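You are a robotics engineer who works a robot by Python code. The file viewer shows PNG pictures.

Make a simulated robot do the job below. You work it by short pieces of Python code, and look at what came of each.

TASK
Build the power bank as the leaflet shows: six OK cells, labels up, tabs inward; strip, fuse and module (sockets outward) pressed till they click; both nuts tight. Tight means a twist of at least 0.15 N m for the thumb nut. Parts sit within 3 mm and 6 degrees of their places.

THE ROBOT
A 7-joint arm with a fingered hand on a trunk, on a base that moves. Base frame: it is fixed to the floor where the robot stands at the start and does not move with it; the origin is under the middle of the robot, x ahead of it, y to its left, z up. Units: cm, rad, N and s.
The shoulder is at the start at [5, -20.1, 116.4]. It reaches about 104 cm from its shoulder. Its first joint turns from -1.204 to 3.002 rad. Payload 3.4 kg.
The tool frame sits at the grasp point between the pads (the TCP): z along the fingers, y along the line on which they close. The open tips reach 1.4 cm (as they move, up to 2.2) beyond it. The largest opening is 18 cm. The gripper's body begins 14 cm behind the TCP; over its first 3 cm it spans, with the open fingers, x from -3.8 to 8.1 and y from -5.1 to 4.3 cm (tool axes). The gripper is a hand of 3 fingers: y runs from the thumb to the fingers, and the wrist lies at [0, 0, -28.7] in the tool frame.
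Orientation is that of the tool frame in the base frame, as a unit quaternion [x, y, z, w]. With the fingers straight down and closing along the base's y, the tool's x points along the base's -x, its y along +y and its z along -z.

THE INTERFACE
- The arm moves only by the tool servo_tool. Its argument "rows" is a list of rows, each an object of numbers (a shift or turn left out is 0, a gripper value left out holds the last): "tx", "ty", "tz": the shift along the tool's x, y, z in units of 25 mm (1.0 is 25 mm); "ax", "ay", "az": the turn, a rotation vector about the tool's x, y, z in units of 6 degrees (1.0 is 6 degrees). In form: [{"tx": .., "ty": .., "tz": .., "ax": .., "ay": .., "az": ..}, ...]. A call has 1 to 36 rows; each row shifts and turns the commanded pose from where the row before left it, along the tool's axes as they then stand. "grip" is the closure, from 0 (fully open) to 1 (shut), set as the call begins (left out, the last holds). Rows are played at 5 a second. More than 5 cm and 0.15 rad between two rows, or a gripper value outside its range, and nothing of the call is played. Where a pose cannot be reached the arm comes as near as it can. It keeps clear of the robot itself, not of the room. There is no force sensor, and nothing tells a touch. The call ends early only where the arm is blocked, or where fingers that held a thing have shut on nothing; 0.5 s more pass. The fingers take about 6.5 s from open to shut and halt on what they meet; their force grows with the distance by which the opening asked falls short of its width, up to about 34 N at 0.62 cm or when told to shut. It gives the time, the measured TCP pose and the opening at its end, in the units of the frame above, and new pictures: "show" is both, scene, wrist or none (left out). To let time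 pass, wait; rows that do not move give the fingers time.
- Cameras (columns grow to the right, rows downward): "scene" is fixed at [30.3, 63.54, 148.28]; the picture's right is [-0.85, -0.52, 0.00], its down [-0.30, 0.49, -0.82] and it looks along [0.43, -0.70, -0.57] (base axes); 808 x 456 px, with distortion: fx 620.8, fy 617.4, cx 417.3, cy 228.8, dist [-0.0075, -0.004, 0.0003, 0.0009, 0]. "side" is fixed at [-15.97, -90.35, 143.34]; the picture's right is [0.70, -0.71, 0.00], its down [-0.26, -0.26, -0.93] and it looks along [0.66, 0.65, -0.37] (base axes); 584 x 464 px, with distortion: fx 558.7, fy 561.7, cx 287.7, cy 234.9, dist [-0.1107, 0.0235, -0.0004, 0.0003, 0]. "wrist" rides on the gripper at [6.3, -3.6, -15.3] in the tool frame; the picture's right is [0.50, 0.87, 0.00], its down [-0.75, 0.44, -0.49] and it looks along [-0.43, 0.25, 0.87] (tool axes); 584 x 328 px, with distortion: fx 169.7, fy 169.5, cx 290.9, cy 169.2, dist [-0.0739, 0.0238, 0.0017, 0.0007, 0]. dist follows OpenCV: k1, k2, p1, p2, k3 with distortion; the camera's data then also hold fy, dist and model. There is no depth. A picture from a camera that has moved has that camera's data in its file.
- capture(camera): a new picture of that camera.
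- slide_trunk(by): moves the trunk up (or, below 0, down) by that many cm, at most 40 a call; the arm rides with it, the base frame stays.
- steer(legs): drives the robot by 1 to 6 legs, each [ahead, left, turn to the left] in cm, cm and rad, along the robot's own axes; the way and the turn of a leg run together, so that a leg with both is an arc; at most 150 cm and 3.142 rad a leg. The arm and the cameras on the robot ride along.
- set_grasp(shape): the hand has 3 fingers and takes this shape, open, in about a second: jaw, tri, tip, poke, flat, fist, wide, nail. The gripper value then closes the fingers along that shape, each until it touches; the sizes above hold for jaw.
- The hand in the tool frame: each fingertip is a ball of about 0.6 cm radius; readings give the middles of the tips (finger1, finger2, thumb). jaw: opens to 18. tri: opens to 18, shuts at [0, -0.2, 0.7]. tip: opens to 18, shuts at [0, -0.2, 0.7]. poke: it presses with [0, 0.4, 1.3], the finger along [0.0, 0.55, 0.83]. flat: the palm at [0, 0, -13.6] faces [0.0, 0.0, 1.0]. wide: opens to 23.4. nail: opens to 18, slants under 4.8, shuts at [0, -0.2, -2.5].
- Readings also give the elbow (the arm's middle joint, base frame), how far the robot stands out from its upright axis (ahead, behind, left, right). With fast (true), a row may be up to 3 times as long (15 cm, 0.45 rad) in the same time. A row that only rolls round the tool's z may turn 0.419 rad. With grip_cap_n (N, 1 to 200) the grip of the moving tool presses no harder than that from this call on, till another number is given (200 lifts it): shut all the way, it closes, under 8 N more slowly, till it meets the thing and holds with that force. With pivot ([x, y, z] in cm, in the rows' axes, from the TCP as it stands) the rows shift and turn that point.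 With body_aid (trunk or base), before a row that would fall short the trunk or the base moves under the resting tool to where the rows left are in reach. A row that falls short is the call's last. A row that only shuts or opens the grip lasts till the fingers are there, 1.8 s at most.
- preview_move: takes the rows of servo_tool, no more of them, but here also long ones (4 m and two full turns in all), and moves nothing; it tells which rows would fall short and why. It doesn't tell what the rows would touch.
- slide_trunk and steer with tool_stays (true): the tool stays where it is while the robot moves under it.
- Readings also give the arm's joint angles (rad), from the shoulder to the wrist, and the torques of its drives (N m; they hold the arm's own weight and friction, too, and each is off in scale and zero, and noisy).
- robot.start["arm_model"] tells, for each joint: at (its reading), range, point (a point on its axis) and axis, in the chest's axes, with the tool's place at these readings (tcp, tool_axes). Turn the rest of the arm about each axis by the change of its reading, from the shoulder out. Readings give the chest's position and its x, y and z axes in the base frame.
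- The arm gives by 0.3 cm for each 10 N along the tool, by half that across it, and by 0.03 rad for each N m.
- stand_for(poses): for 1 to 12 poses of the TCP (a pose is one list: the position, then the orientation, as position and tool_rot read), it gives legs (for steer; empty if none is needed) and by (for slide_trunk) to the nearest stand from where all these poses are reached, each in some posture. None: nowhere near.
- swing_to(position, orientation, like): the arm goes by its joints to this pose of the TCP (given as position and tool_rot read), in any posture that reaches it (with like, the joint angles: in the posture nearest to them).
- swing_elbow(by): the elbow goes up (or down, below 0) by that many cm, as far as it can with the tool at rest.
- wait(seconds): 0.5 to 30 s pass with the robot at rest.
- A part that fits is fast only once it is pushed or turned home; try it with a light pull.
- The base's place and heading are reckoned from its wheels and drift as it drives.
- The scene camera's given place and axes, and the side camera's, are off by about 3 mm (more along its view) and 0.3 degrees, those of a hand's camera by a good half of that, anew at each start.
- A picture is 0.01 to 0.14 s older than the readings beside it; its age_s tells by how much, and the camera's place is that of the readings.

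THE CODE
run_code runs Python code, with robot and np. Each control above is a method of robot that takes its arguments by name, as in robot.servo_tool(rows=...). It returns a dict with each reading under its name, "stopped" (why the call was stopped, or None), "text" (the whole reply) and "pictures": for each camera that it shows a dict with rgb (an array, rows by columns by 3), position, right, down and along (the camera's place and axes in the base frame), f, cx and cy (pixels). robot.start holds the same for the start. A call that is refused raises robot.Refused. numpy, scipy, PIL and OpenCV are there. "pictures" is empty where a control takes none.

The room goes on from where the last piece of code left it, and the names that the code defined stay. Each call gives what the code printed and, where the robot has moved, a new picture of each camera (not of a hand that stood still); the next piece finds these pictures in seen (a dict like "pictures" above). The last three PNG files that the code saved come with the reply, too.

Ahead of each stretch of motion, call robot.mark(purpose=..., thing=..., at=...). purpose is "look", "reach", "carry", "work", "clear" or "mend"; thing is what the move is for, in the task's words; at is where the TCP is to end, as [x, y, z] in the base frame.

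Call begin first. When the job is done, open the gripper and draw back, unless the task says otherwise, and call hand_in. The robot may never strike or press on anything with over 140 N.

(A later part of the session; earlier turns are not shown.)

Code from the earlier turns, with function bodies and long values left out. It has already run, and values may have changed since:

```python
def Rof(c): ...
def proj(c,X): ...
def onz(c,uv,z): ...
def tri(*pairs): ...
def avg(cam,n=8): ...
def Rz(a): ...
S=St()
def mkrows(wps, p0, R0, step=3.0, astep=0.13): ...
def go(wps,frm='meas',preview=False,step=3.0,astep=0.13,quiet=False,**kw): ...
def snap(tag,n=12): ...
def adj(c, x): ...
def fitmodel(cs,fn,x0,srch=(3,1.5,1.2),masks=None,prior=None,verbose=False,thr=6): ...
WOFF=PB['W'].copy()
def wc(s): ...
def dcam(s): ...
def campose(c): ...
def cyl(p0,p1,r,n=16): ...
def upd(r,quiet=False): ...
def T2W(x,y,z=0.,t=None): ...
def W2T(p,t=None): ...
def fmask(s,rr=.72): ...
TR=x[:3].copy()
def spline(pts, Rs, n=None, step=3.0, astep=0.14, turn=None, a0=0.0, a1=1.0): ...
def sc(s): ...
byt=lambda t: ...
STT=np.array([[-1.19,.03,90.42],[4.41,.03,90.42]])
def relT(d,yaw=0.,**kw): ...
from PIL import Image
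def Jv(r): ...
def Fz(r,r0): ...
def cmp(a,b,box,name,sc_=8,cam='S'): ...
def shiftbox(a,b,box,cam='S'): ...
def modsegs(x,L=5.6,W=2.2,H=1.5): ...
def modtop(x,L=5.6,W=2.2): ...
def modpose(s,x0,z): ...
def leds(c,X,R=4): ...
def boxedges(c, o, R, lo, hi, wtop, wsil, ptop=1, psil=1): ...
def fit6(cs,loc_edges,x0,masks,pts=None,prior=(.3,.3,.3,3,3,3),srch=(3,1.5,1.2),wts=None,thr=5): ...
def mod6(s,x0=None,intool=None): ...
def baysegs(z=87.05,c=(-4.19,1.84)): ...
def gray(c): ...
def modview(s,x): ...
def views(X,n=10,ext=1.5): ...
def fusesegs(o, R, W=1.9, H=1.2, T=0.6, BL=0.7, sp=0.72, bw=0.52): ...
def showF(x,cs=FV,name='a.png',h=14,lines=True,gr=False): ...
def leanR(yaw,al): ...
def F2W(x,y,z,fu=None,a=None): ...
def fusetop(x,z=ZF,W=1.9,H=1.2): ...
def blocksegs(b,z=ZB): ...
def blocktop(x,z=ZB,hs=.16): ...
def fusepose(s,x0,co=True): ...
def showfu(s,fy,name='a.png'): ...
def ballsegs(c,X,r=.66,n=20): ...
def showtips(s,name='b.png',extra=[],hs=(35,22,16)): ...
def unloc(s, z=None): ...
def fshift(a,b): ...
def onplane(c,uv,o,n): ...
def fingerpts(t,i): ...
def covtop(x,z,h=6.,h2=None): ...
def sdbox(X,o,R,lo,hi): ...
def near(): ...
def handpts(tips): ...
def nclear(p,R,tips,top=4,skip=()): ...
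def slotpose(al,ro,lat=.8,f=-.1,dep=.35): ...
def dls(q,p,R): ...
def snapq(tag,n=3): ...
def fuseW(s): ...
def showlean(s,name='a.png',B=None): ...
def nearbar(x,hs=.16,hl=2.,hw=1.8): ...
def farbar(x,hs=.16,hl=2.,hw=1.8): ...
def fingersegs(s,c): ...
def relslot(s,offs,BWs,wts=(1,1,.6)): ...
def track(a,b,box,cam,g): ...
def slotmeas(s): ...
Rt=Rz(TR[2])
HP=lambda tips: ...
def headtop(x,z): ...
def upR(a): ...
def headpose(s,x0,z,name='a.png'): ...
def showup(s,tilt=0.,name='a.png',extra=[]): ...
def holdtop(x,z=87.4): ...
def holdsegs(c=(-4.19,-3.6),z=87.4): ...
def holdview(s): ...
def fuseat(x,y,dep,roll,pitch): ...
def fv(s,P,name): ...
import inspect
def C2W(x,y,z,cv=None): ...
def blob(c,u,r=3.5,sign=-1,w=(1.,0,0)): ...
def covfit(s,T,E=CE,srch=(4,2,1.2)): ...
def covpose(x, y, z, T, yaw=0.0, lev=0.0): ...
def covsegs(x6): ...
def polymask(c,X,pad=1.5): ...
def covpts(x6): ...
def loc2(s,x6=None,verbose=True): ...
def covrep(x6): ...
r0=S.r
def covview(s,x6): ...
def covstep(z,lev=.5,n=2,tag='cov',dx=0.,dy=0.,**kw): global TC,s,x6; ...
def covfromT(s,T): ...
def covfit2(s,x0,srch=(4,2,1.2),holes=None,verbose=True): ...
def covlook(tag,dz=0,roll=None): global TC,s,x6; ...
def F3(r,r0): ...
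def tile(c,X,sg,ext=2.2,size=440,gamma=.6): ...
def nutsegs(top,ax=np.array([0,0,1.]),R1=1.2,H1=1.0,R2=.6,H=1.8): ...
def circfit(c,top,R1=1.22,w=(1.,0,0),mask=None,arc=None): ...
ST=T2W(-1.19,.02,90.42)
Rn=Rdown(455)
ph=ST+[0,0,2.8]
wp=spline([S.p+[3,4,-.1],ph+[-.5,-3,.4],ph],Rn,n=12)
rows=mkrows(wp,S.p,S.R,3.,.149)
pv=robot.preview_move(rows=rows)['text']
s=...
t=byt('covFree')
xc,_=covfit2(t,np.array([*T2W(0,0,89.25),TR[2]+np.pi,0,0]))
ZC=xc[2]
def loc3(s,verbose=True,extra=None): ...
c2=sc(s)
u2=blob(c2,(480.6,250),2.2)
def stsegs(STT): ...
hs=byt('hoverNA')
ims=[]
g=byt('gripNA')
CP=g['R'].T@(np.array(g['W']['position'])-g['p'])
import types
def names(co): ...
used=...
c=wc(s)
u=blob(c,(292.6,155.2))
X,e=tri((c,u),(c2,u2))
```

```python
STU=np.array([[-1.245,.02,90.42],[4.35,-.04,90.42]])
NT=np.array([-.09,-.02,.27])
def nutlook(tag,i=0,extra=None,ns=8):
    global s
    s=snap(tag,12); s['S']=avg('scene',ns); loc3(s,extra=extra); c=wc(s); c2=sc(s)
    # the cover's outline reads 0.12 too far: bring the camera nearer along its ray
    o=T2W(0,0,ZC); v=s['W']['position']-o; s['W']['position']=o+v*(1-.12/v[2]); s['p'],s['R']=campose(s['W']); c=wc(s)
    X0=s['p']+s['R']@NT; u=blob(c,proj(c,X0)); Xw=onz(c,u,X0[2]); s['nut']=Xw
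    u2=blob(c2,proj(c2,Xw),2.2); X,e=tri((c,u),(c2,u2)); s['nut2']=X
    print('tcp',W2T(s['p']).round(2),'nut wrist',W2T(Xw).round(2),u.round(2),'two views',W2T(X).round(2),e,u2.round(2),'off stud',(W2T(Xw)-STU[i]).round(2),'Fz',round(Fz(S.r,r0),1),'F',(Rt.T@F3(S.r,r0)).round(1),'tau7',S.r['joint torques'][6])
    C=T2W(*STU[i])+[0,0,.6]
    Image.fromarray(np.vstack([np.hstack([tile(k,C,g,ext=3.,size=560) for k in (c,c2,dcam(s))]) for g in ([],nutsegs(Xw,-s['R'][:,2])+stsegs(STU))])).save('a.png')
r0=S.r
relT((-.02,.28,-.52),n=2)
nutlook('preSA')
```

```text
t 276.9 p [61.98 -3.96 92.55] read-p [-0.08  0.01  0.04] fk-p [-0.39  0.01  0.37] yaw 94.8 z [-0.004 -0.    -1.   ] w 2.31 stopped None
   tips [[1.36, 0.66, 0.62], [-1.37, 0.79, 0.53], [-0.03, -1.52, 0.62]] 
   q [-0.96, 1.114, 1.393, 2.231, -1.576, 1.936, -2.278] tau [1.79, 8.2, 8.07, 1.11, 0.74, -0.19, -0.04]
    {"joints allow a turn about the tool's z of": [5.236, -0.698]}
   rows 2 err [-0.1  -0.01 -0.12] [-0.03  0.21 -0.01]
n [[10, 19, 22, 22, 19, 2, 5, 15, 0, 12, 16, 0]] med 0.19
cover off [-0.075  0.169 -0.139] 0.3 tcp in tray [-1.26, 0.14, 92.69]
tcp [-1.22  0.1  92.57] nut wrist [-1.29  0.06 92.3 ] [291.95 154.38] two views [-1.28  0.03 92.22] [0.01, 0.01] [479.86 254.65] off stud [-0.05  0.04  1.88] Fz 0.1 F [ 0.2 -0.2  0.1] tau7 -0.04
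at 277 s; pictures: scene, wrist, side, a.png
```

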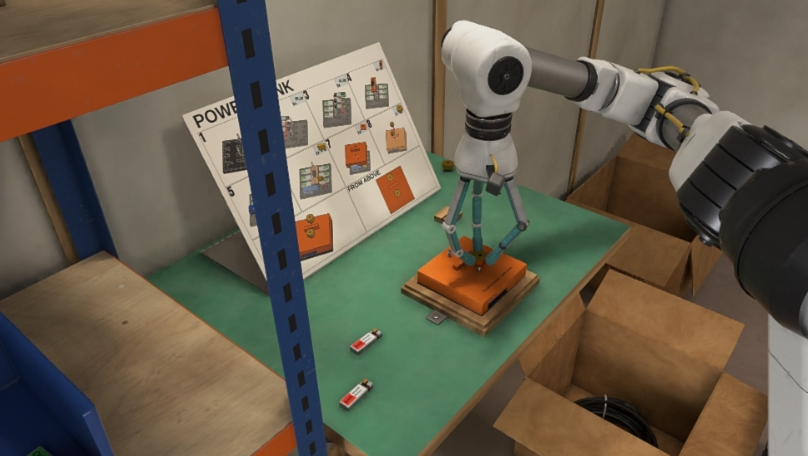

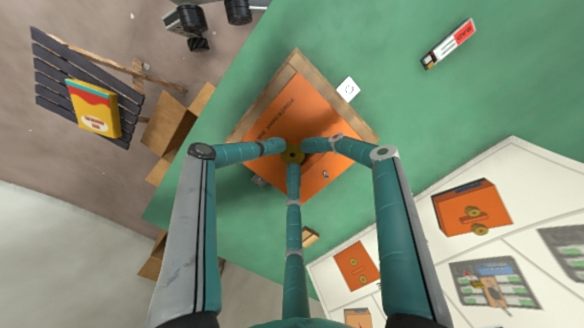

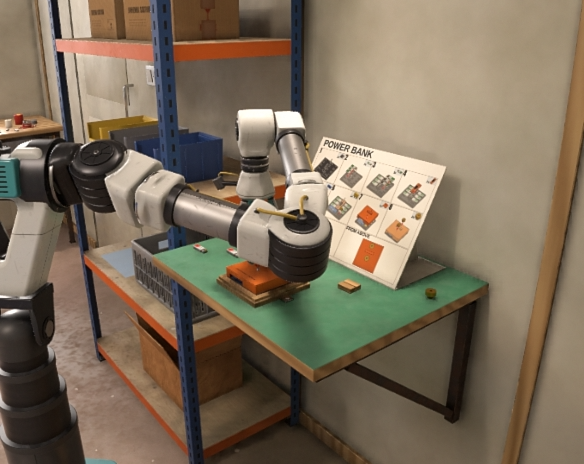

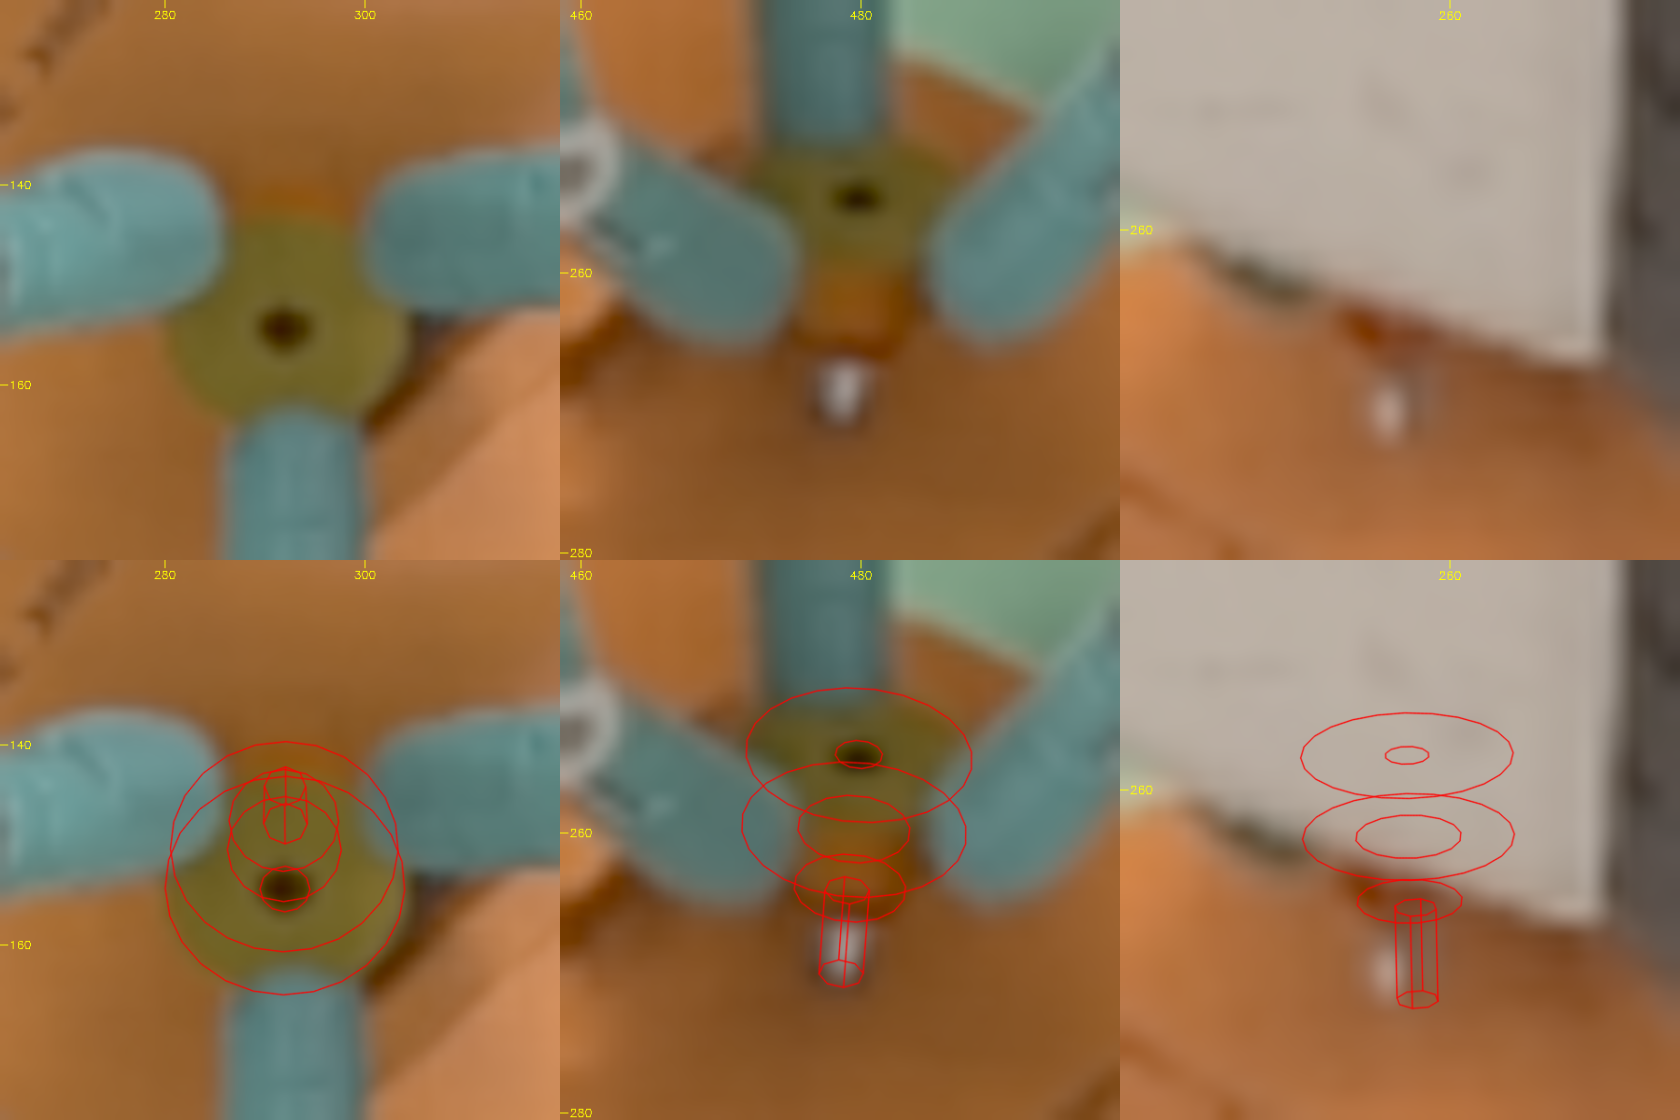

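```python
r0=S.r
relT((.03,-.01,-.4),n=2)
nutlook('onSA')
```

```text
t 277.9 p [62.15 -3.98 92.16] read-p [-0.07  0.12  0.08] fk-p [-0.43  0.07  0.28] yaw 94.9 z [-0.001  0.001 -1.   ] w 2.32 stopped None
   tips [[1.18, 0.62, 0.59], [-1.37, 0.79, 0.53], [0.02, -1.52, 0.61]] 
   q [-0.962, 1.11, 1.381, 2.231, -1.587, 1.923, -2.283] tau [1.9, 8.31, 8.05, 1.06, 0.7, -0.26, -0.05]
    {"joints allow a turn about the tool's z of": [5.236, -0.698]}
   rows 2 err [ 0.14 -0.    0.01] [ 0.04 -0.2   0.06]
n [[10, 20, 23, 23, 20, 2, 5, 16, 0, 11, 16, 0]] med 0.21
cover off [ 0.036  0.192 -0.055] 0.18 tcp in tray [-1.2, 0.12, 92.22]
tcp [-1.16  0.08 92.1 ] nut wrist [-1.19  0.02 91.83] [292.18 154.75] two views [-1.15  0.   91.75] [0.01, 0.01] [478.94 256.73] off stud [ 0.06 -0.    1.41] Fz -0.2 F [-0.2 -0.2  0.1] tau7 -0.05
at 278 s; pictures: scene, wrist, side, a.png
```

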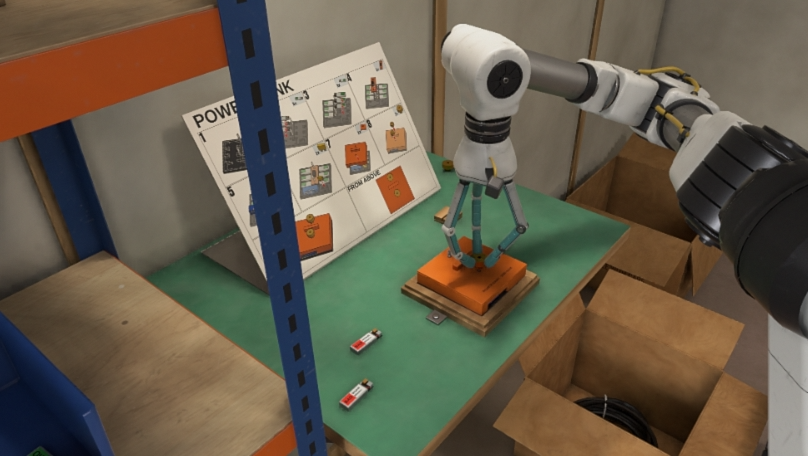

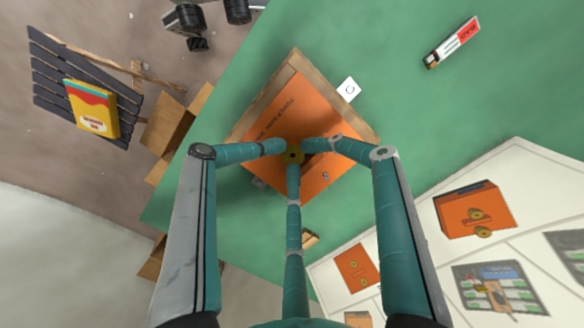

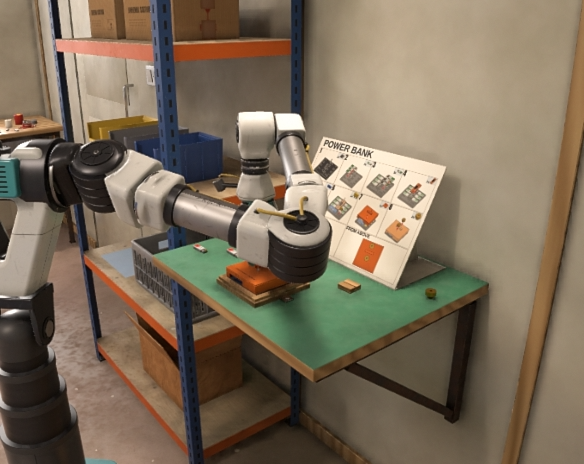

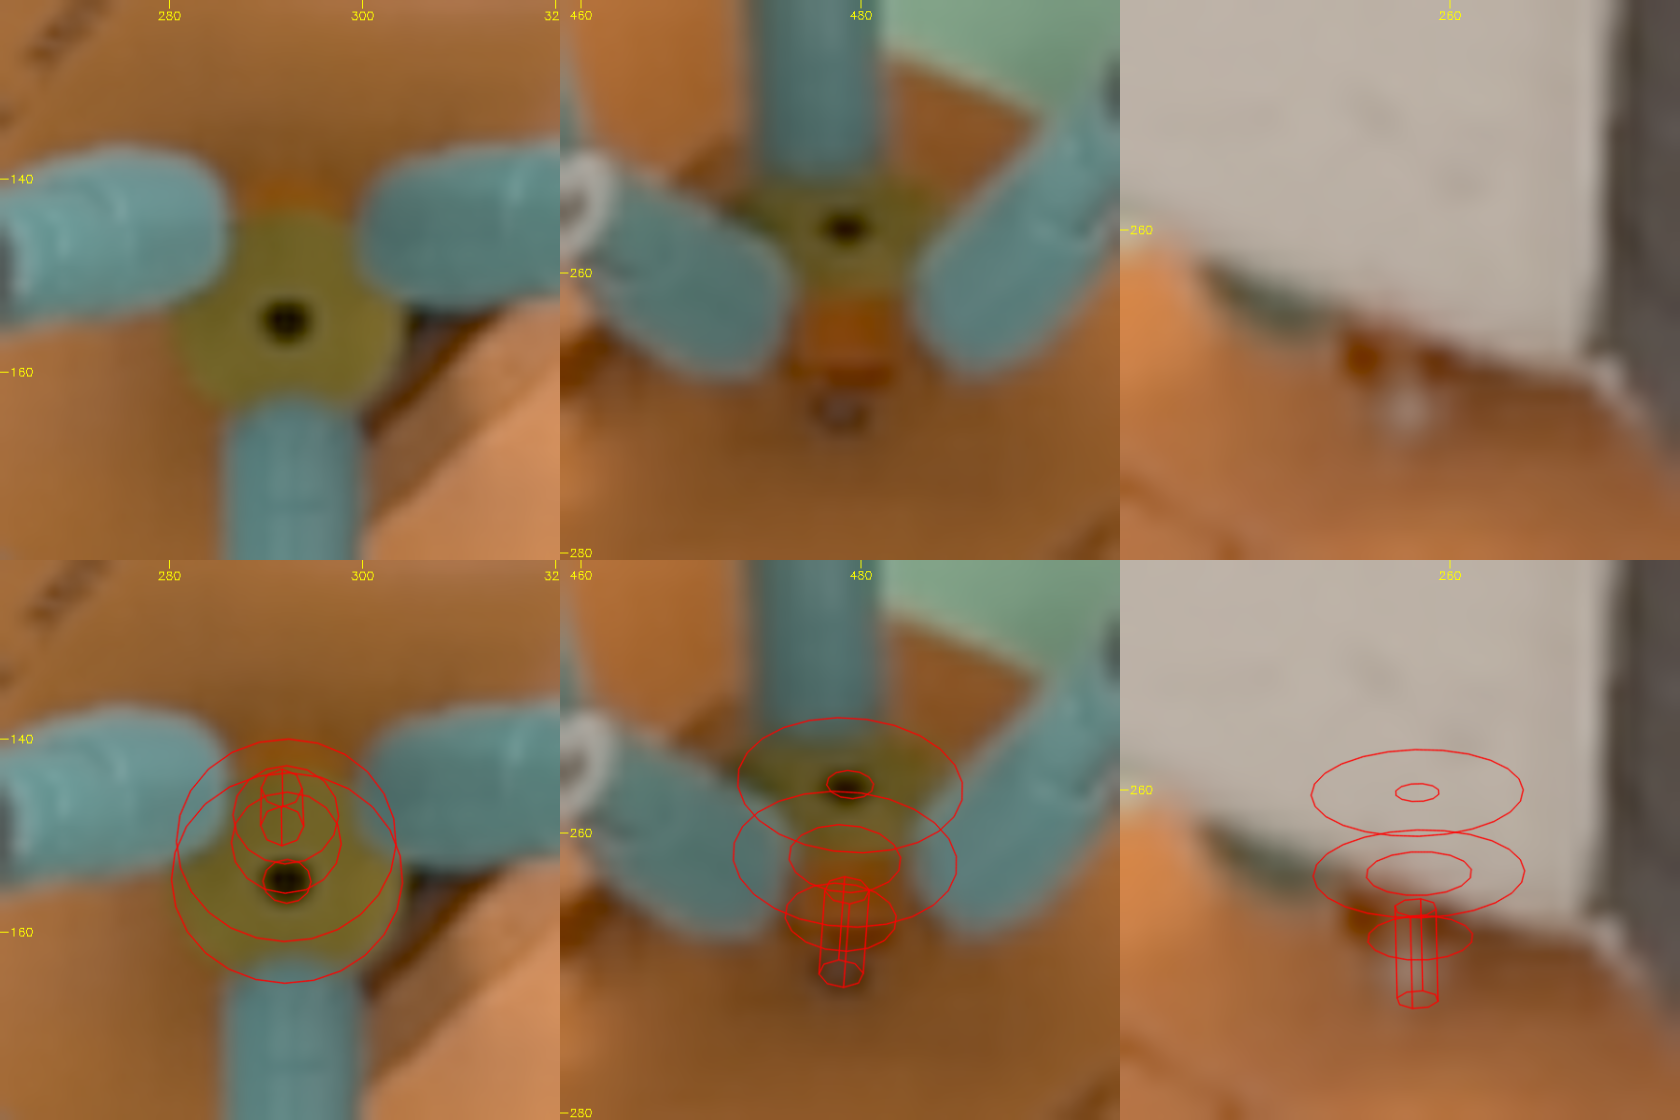

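```python
relT((-.03,0,-.3),n=2)
nutlook('onSA2')
```

```text
t 278.9 p [62.04 -3.97 91.96] read-p [ 0.05  0.14 -0.07] fk-p [-0.34  0.09  0.26] yaw 94.8 z [-0.002 -0.002 -1.   ] w 2.31 stopped None
   tips [[1.18, 0.62, 0.59], [-1.37, 0.79, 0.53], [0.02, -1.52, 0.61]] 
   q [-0.962, 1.108, 1.375, 2.232, -1.59, 1.918, -2.281] tau [2.08, 9.52, 7.96, 1.56, 1.03, -0.43, 0.0]
    {"joints allow a turn about the tool's z of": [5.236, -0.698]}
   rows 2 err [-0.07  0.01  0.1 ] [-0.15  0.05 -0.01]
n [[9, 20, 23, 23, 20, 0, 6, 16, 1, 12, 17, 0]] med 0.2
cover off [-0.054  0.17  -0.022] 0.22 tcp in tray [-1.21, 0.14, 91.99]
tcp [-1.17  0.1  91.87] nut wrist [-1.18  0.   91.6 ] [292.09 155.09] two views [-1.14 -0.04 91.46] [0.0, 0.0] [478.97 258.12] off stud [ 0.06 -0.02  1.18] Fz -1.5 F [ 0.5 -1.8 -0.8] tau7 0.0
at 279 s; pictures: scene, wrist, side, a.png
```

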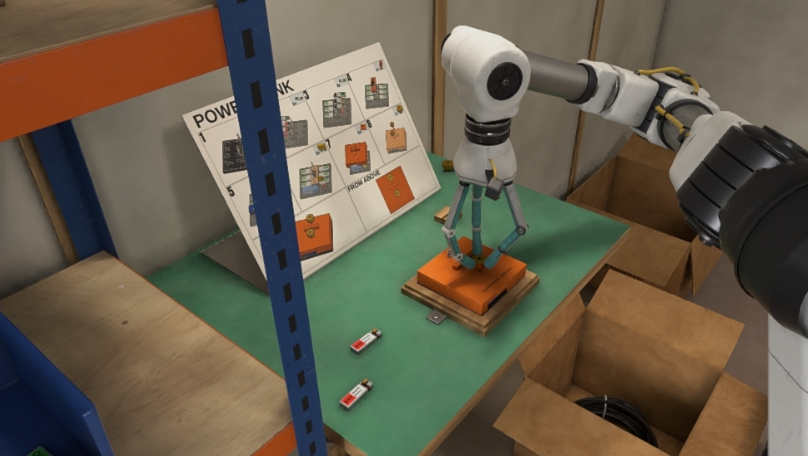

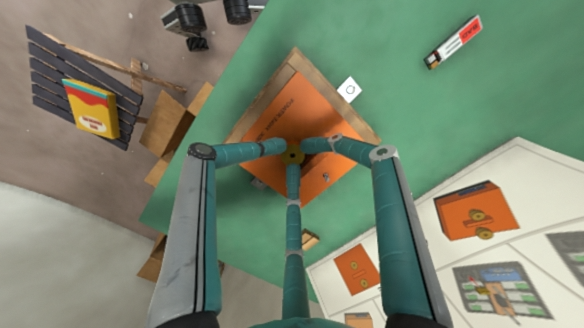

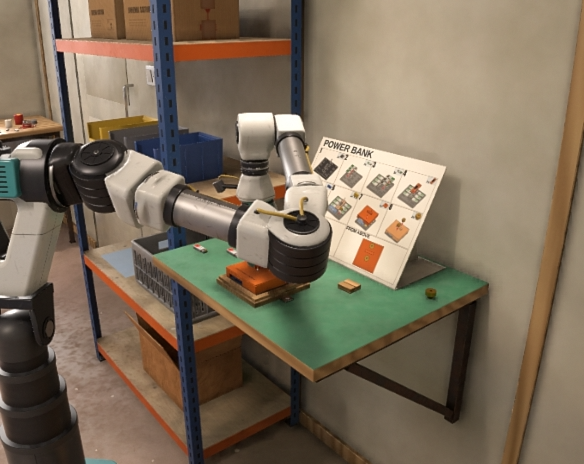

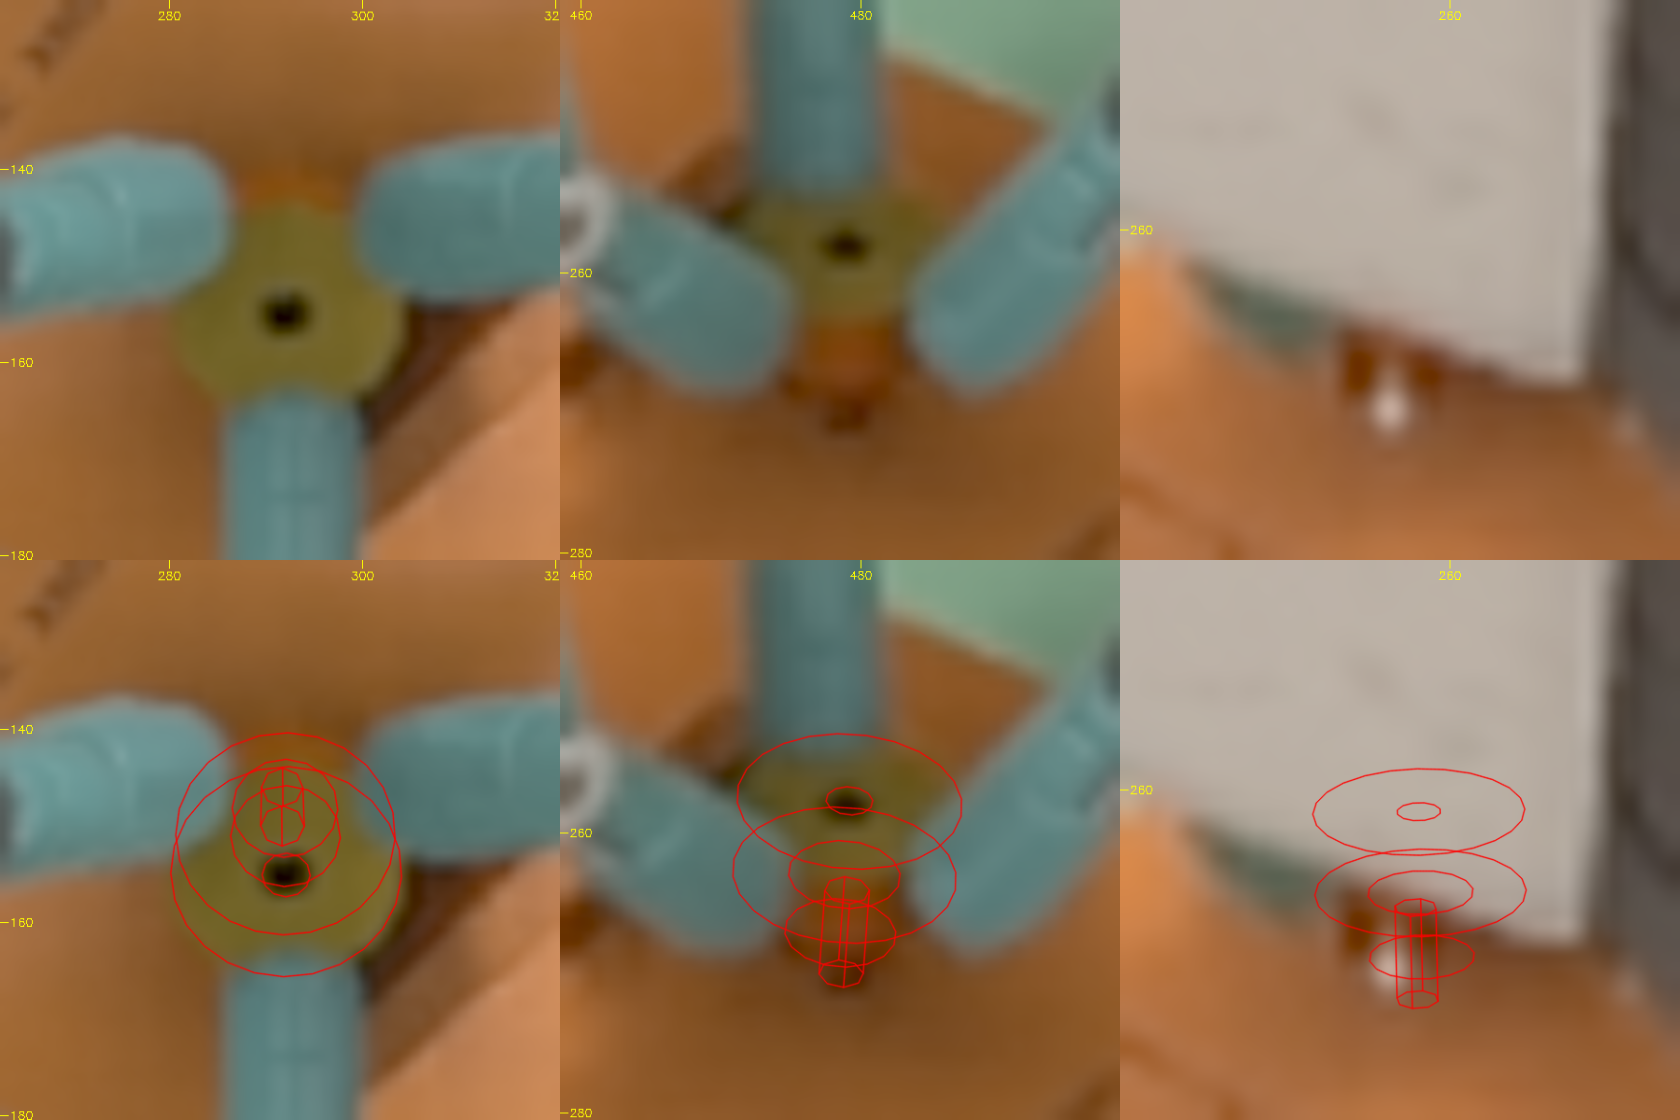

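```python
robot.mark(purpose='work',thing='thumb nut',at=[float(v) for v in S.p-[0,0,.5]])
relT((-.02,-.04,-.3),yaw=-16,n=2,astep=.149)
nutlook('onSA3')
```

```text
t 279.9 p [61.95 -3.99 91.68] read-p [ 0.1   0.18 -0.02] fk-p [-0.26  0.05  0.33] yaw 78.9 z [ 0.004 -0.    -1.   ] w 2.35 stopped None
   tips [[1.23, 0.64, 0.51], [-1.37, 0.79, 0.53], [0.02, -1.52, 0.61]] 
   q [-0.949, 1.101, 1.363, 2.236, -1.6, 1.92, -2.007] tau [1.92, 8.31, 6.81, 1.26, 0.71, -0.3, 0.05]
    {"joints allow a turn about the tool's z of": [4.887, -0.873]}
   rows 2 err [-0.07  0.02  0.02] [ 0.06 -0.32  0.03]
n [[19, 21, 23, 23, 13, 0, 18, 7, 9, 15, 9, 6]] med 0.19
cover off [-0.106  0.237 -0.081] 0.01 tcp in tray [-1.25, 0.04, 91.76]
tcp [-1.22 -0.01 91.64] nut wrist [-1.21 -0.12 91.37] [292.43 155.45] two views [-1.17 -0.1  91.36] [0.05, 0.05] [479.05 258.57] off stud [ 0.04 -0.14  0.95] Fz 2.3 F [ 0.2 -1.1  2.8] tau7 0.05
at 280 s; pictures: scene, wrist, side, a.png
```

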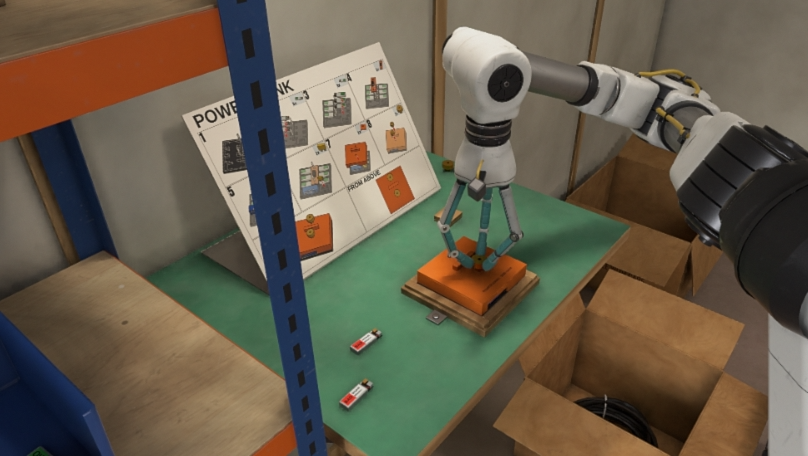

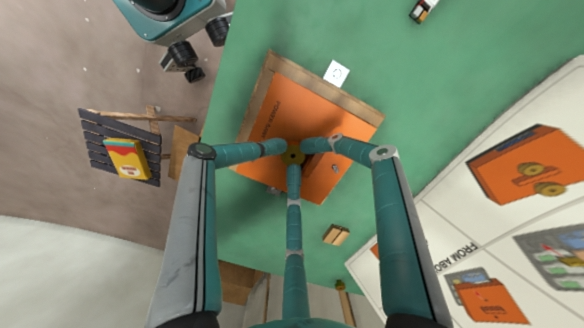

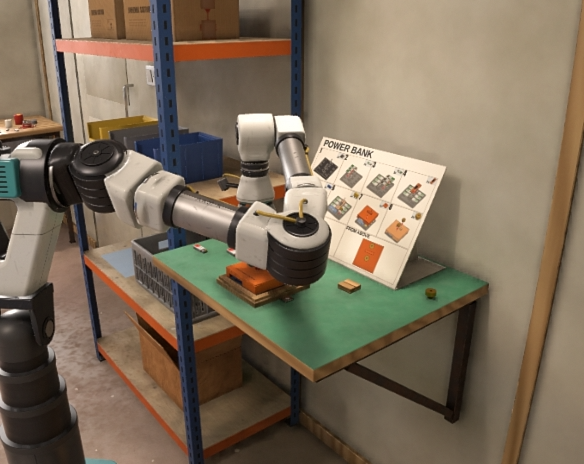

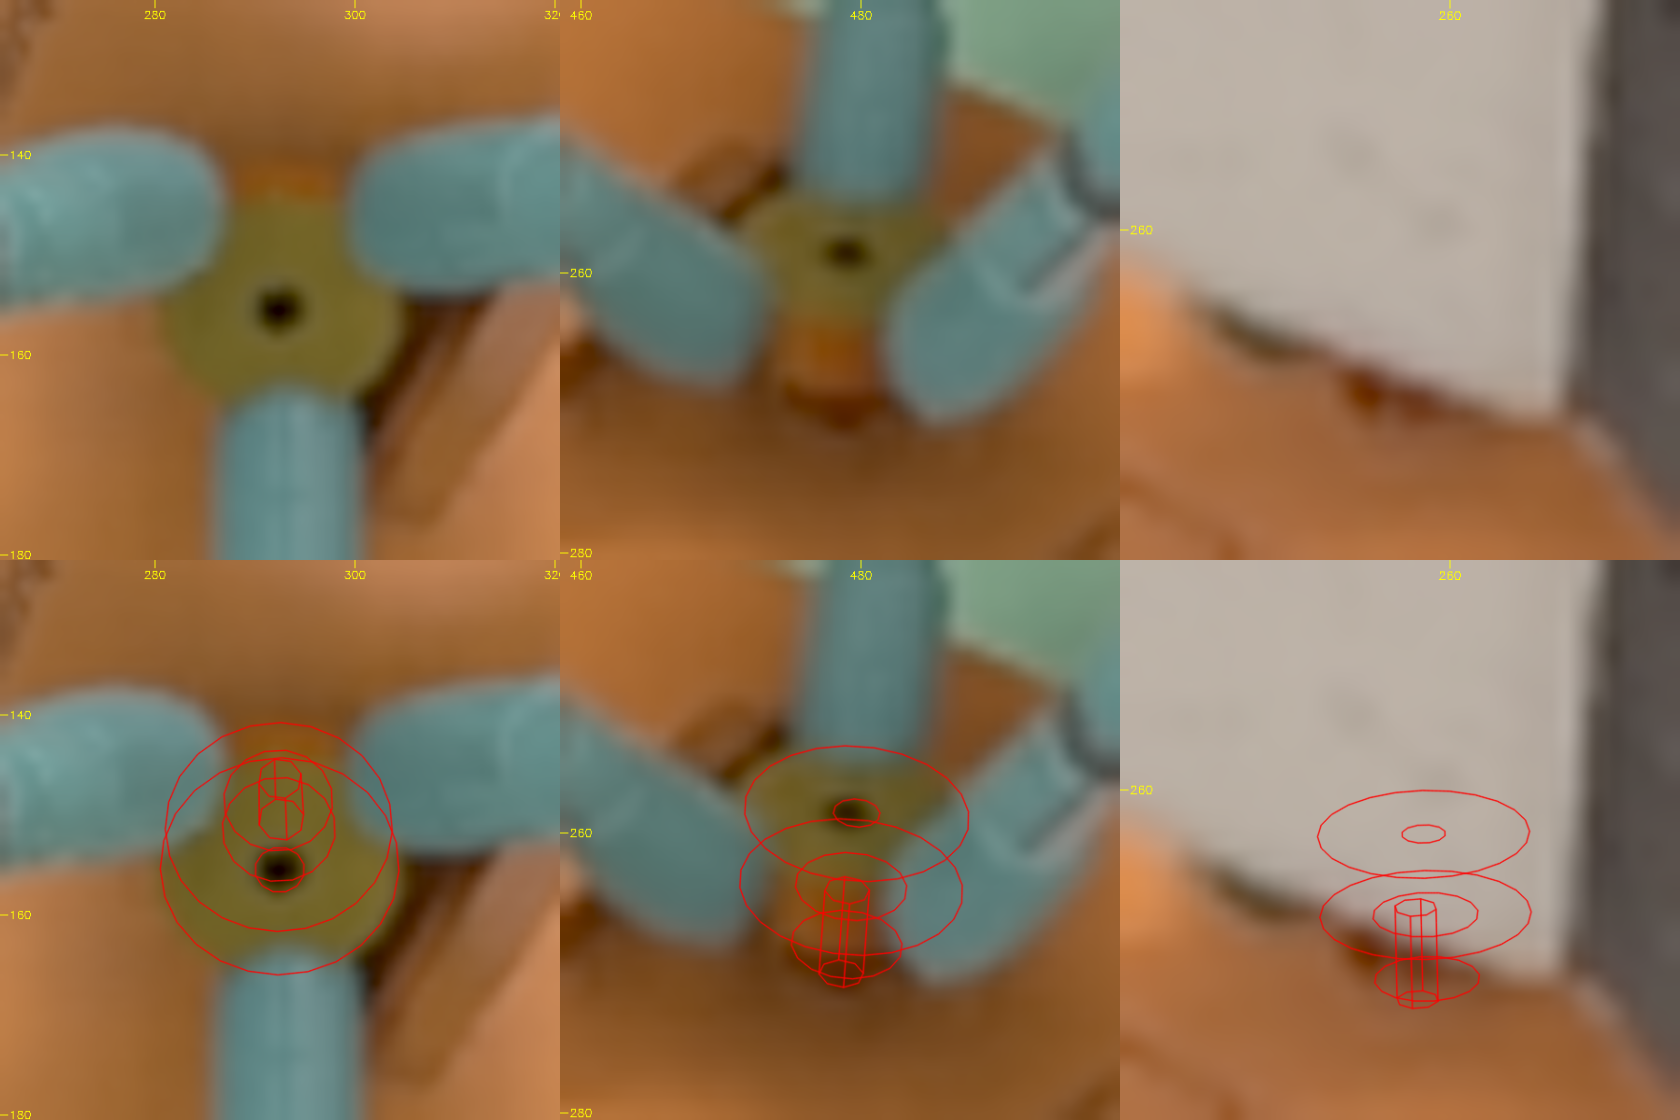

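```python
def twist(deg,feed=0.,step=18.,**kw):
    rows=[]
    if feed: a=np.sign(deg)*min(abs(deg),8.); rows=[dict(tz=feed/2.5,az=float(a/6))]; deg-=a
    if abs(deg)>1e-6: n=int(np.ceil(abs(deg)/step)); rows+=[dict(az=float(deg/n/6))]*n
    return upd(robot.servo_tool(rows=rows,**kw))
twist(114,feed=.15)
nutlook('turnA1')
```

```text
t 281.9 p [62.08 -4.09 91.62] read-p [0.1  0.05 0.17] fk-p [-0.19  0.03  0.26] yaw 324.9 z [ 0.005 -0.003 -1.   ] w 2.43 stopped None
   tips [[1.41, 0.5, 0.53], [-1.17, 1.0, 0.59], [-0.01, -1.37, 0.6]] 
   q [-0.932, 1.1, 1.354, 2.236, -1.604, 1.932, -0.017] tau [1.7, 9.19, 6.09, 2.5, 1.82, -0.78, 0.02]
    {"joints allow a turn about the tool's z of": [2.967, -2.967]}
n [[24, 11, 5, 17, 4, 17, 9, 5, 22, 16, 24, 23]] med 0.23
cover off [0.063 0.011 0.046] -0.12 tcp in tray [-1.29, 0.17, 91.57]
tcp [-1.33  0.17 91.45] nut wrist [-1.37  0.04 91.18] [294.06 154.94] two views [-1.23  0.06 91.45] [0.02, 0.02] [479.02 258.79] off stud [-0.13  0.02  0.76] Fz 3.3 F [ 3.3 -4.9  3.3] tau7 0.02
at 282 s; pictures: scene, wrist, side, a.png
```

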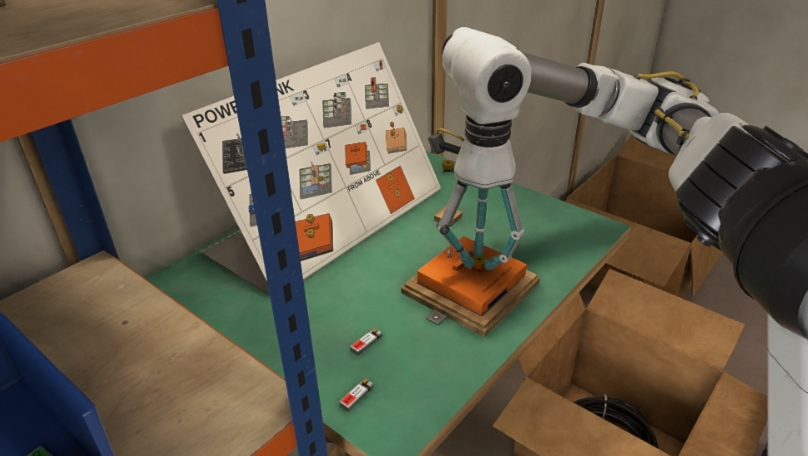

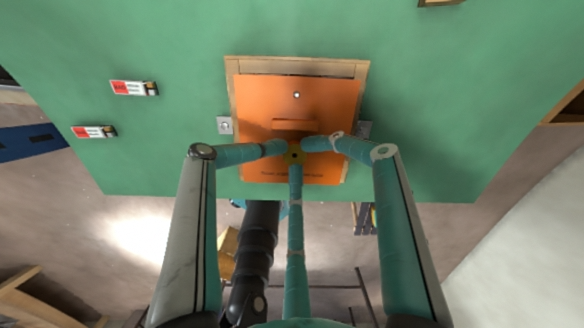

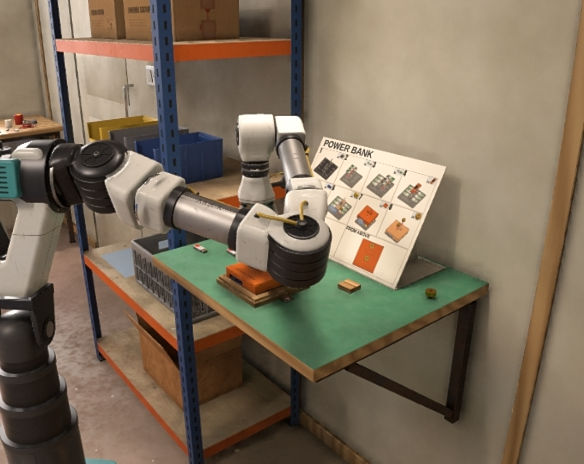

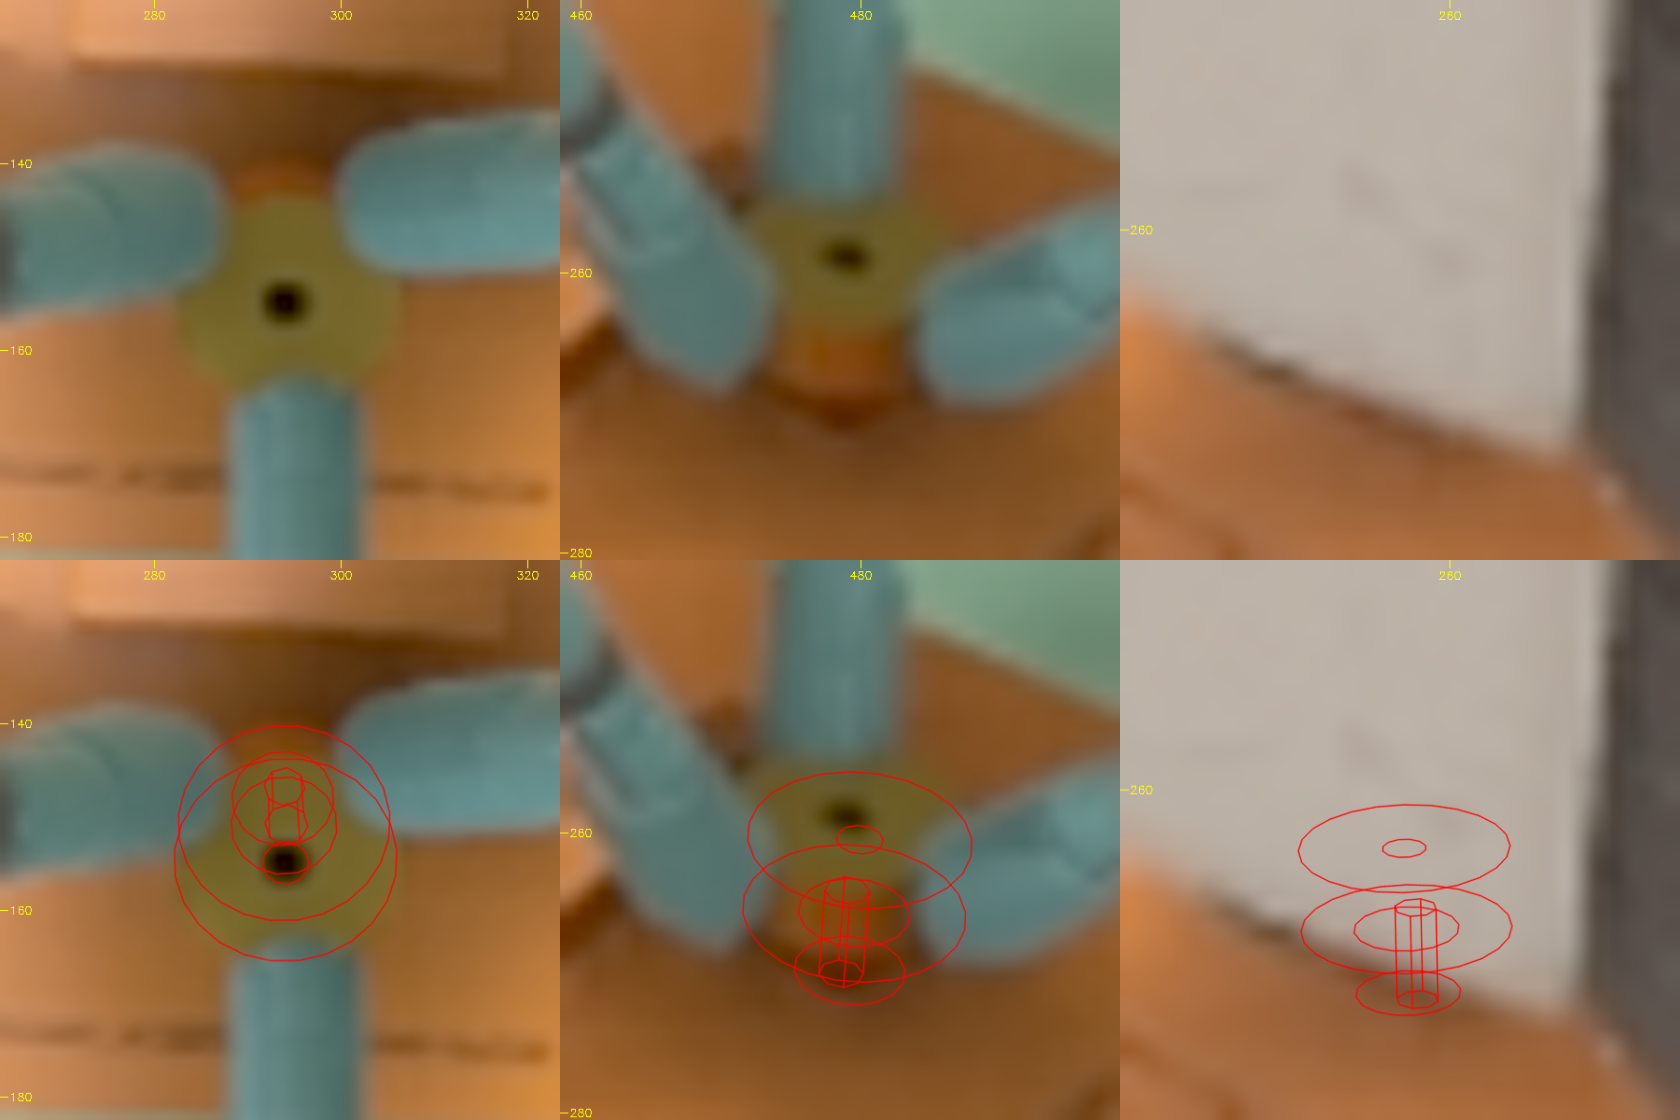

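```python
def twist(deg,d=None,step=20.,**kw):
    rows=[]
    if d is not None:
        a=np.sign(deg)*min(abs(deg),8.); t=S.R.T@(Rt@np.array(d,float))/2.5; rows=[dict(tx=float(t[0]),ty=float(t[1]),tz=float(t[2]),az=float(a/6))]; deg-=a
    if abs(deg)>1e-6: n=int(np.ceil(abs(deg)/step)); rows+=[dict(az=float(deg/n/6))]*n
    return upd(robot.servo_tool(rows=rows,**kw))
twist(164,d=(.06,-.1,-.05))
nutlook('turnA2')
```

```text
t 284.3 p [61.89 -4.03 91.57] read-p [-0.1  -0.   -0.02] fk-p [-0.46  0.24  0.37] yaw 160.8 z [ 0.004 -0.    -1.   ] w 2.44 stopped None
   tips [[0.94, 0.84, 0.51], [-1.74, 0.52, 0.56], [0.01, -1.49, 0.57]] 
   q [-0.901, 1.089, 1.337, 2.239, -1.611, 1.946, 2.841] tau [1.14, 10.24, 7.15, 0.16, -0.47, -0.99, 0.02]
    {"joints allow a turn about the tool's z of": [0.175, -5.76]}
n [[14, 9, 3, 9, 22, 23, 19, 6, 0, 15, 10, 9]] med 0.22
cover off [-0.293  0.159  0.291] -0.59 tcp in tray [-1.12, 0.06, 91.28]
tcp [-1.06  0.07 91.16] nut wrist [-0.79  0.03 90.89] [291.49 156.67] two views [-1.03 -0.05 91.3 ] [0.05, 0.05] [478.65 258.87] off stud [0.46 0.01 0.47] Fz 0.7 F [-4.2 -1.6  5. ] tau7 0.02
at 284 s; pictures: scene, wrist, side, a.png
```

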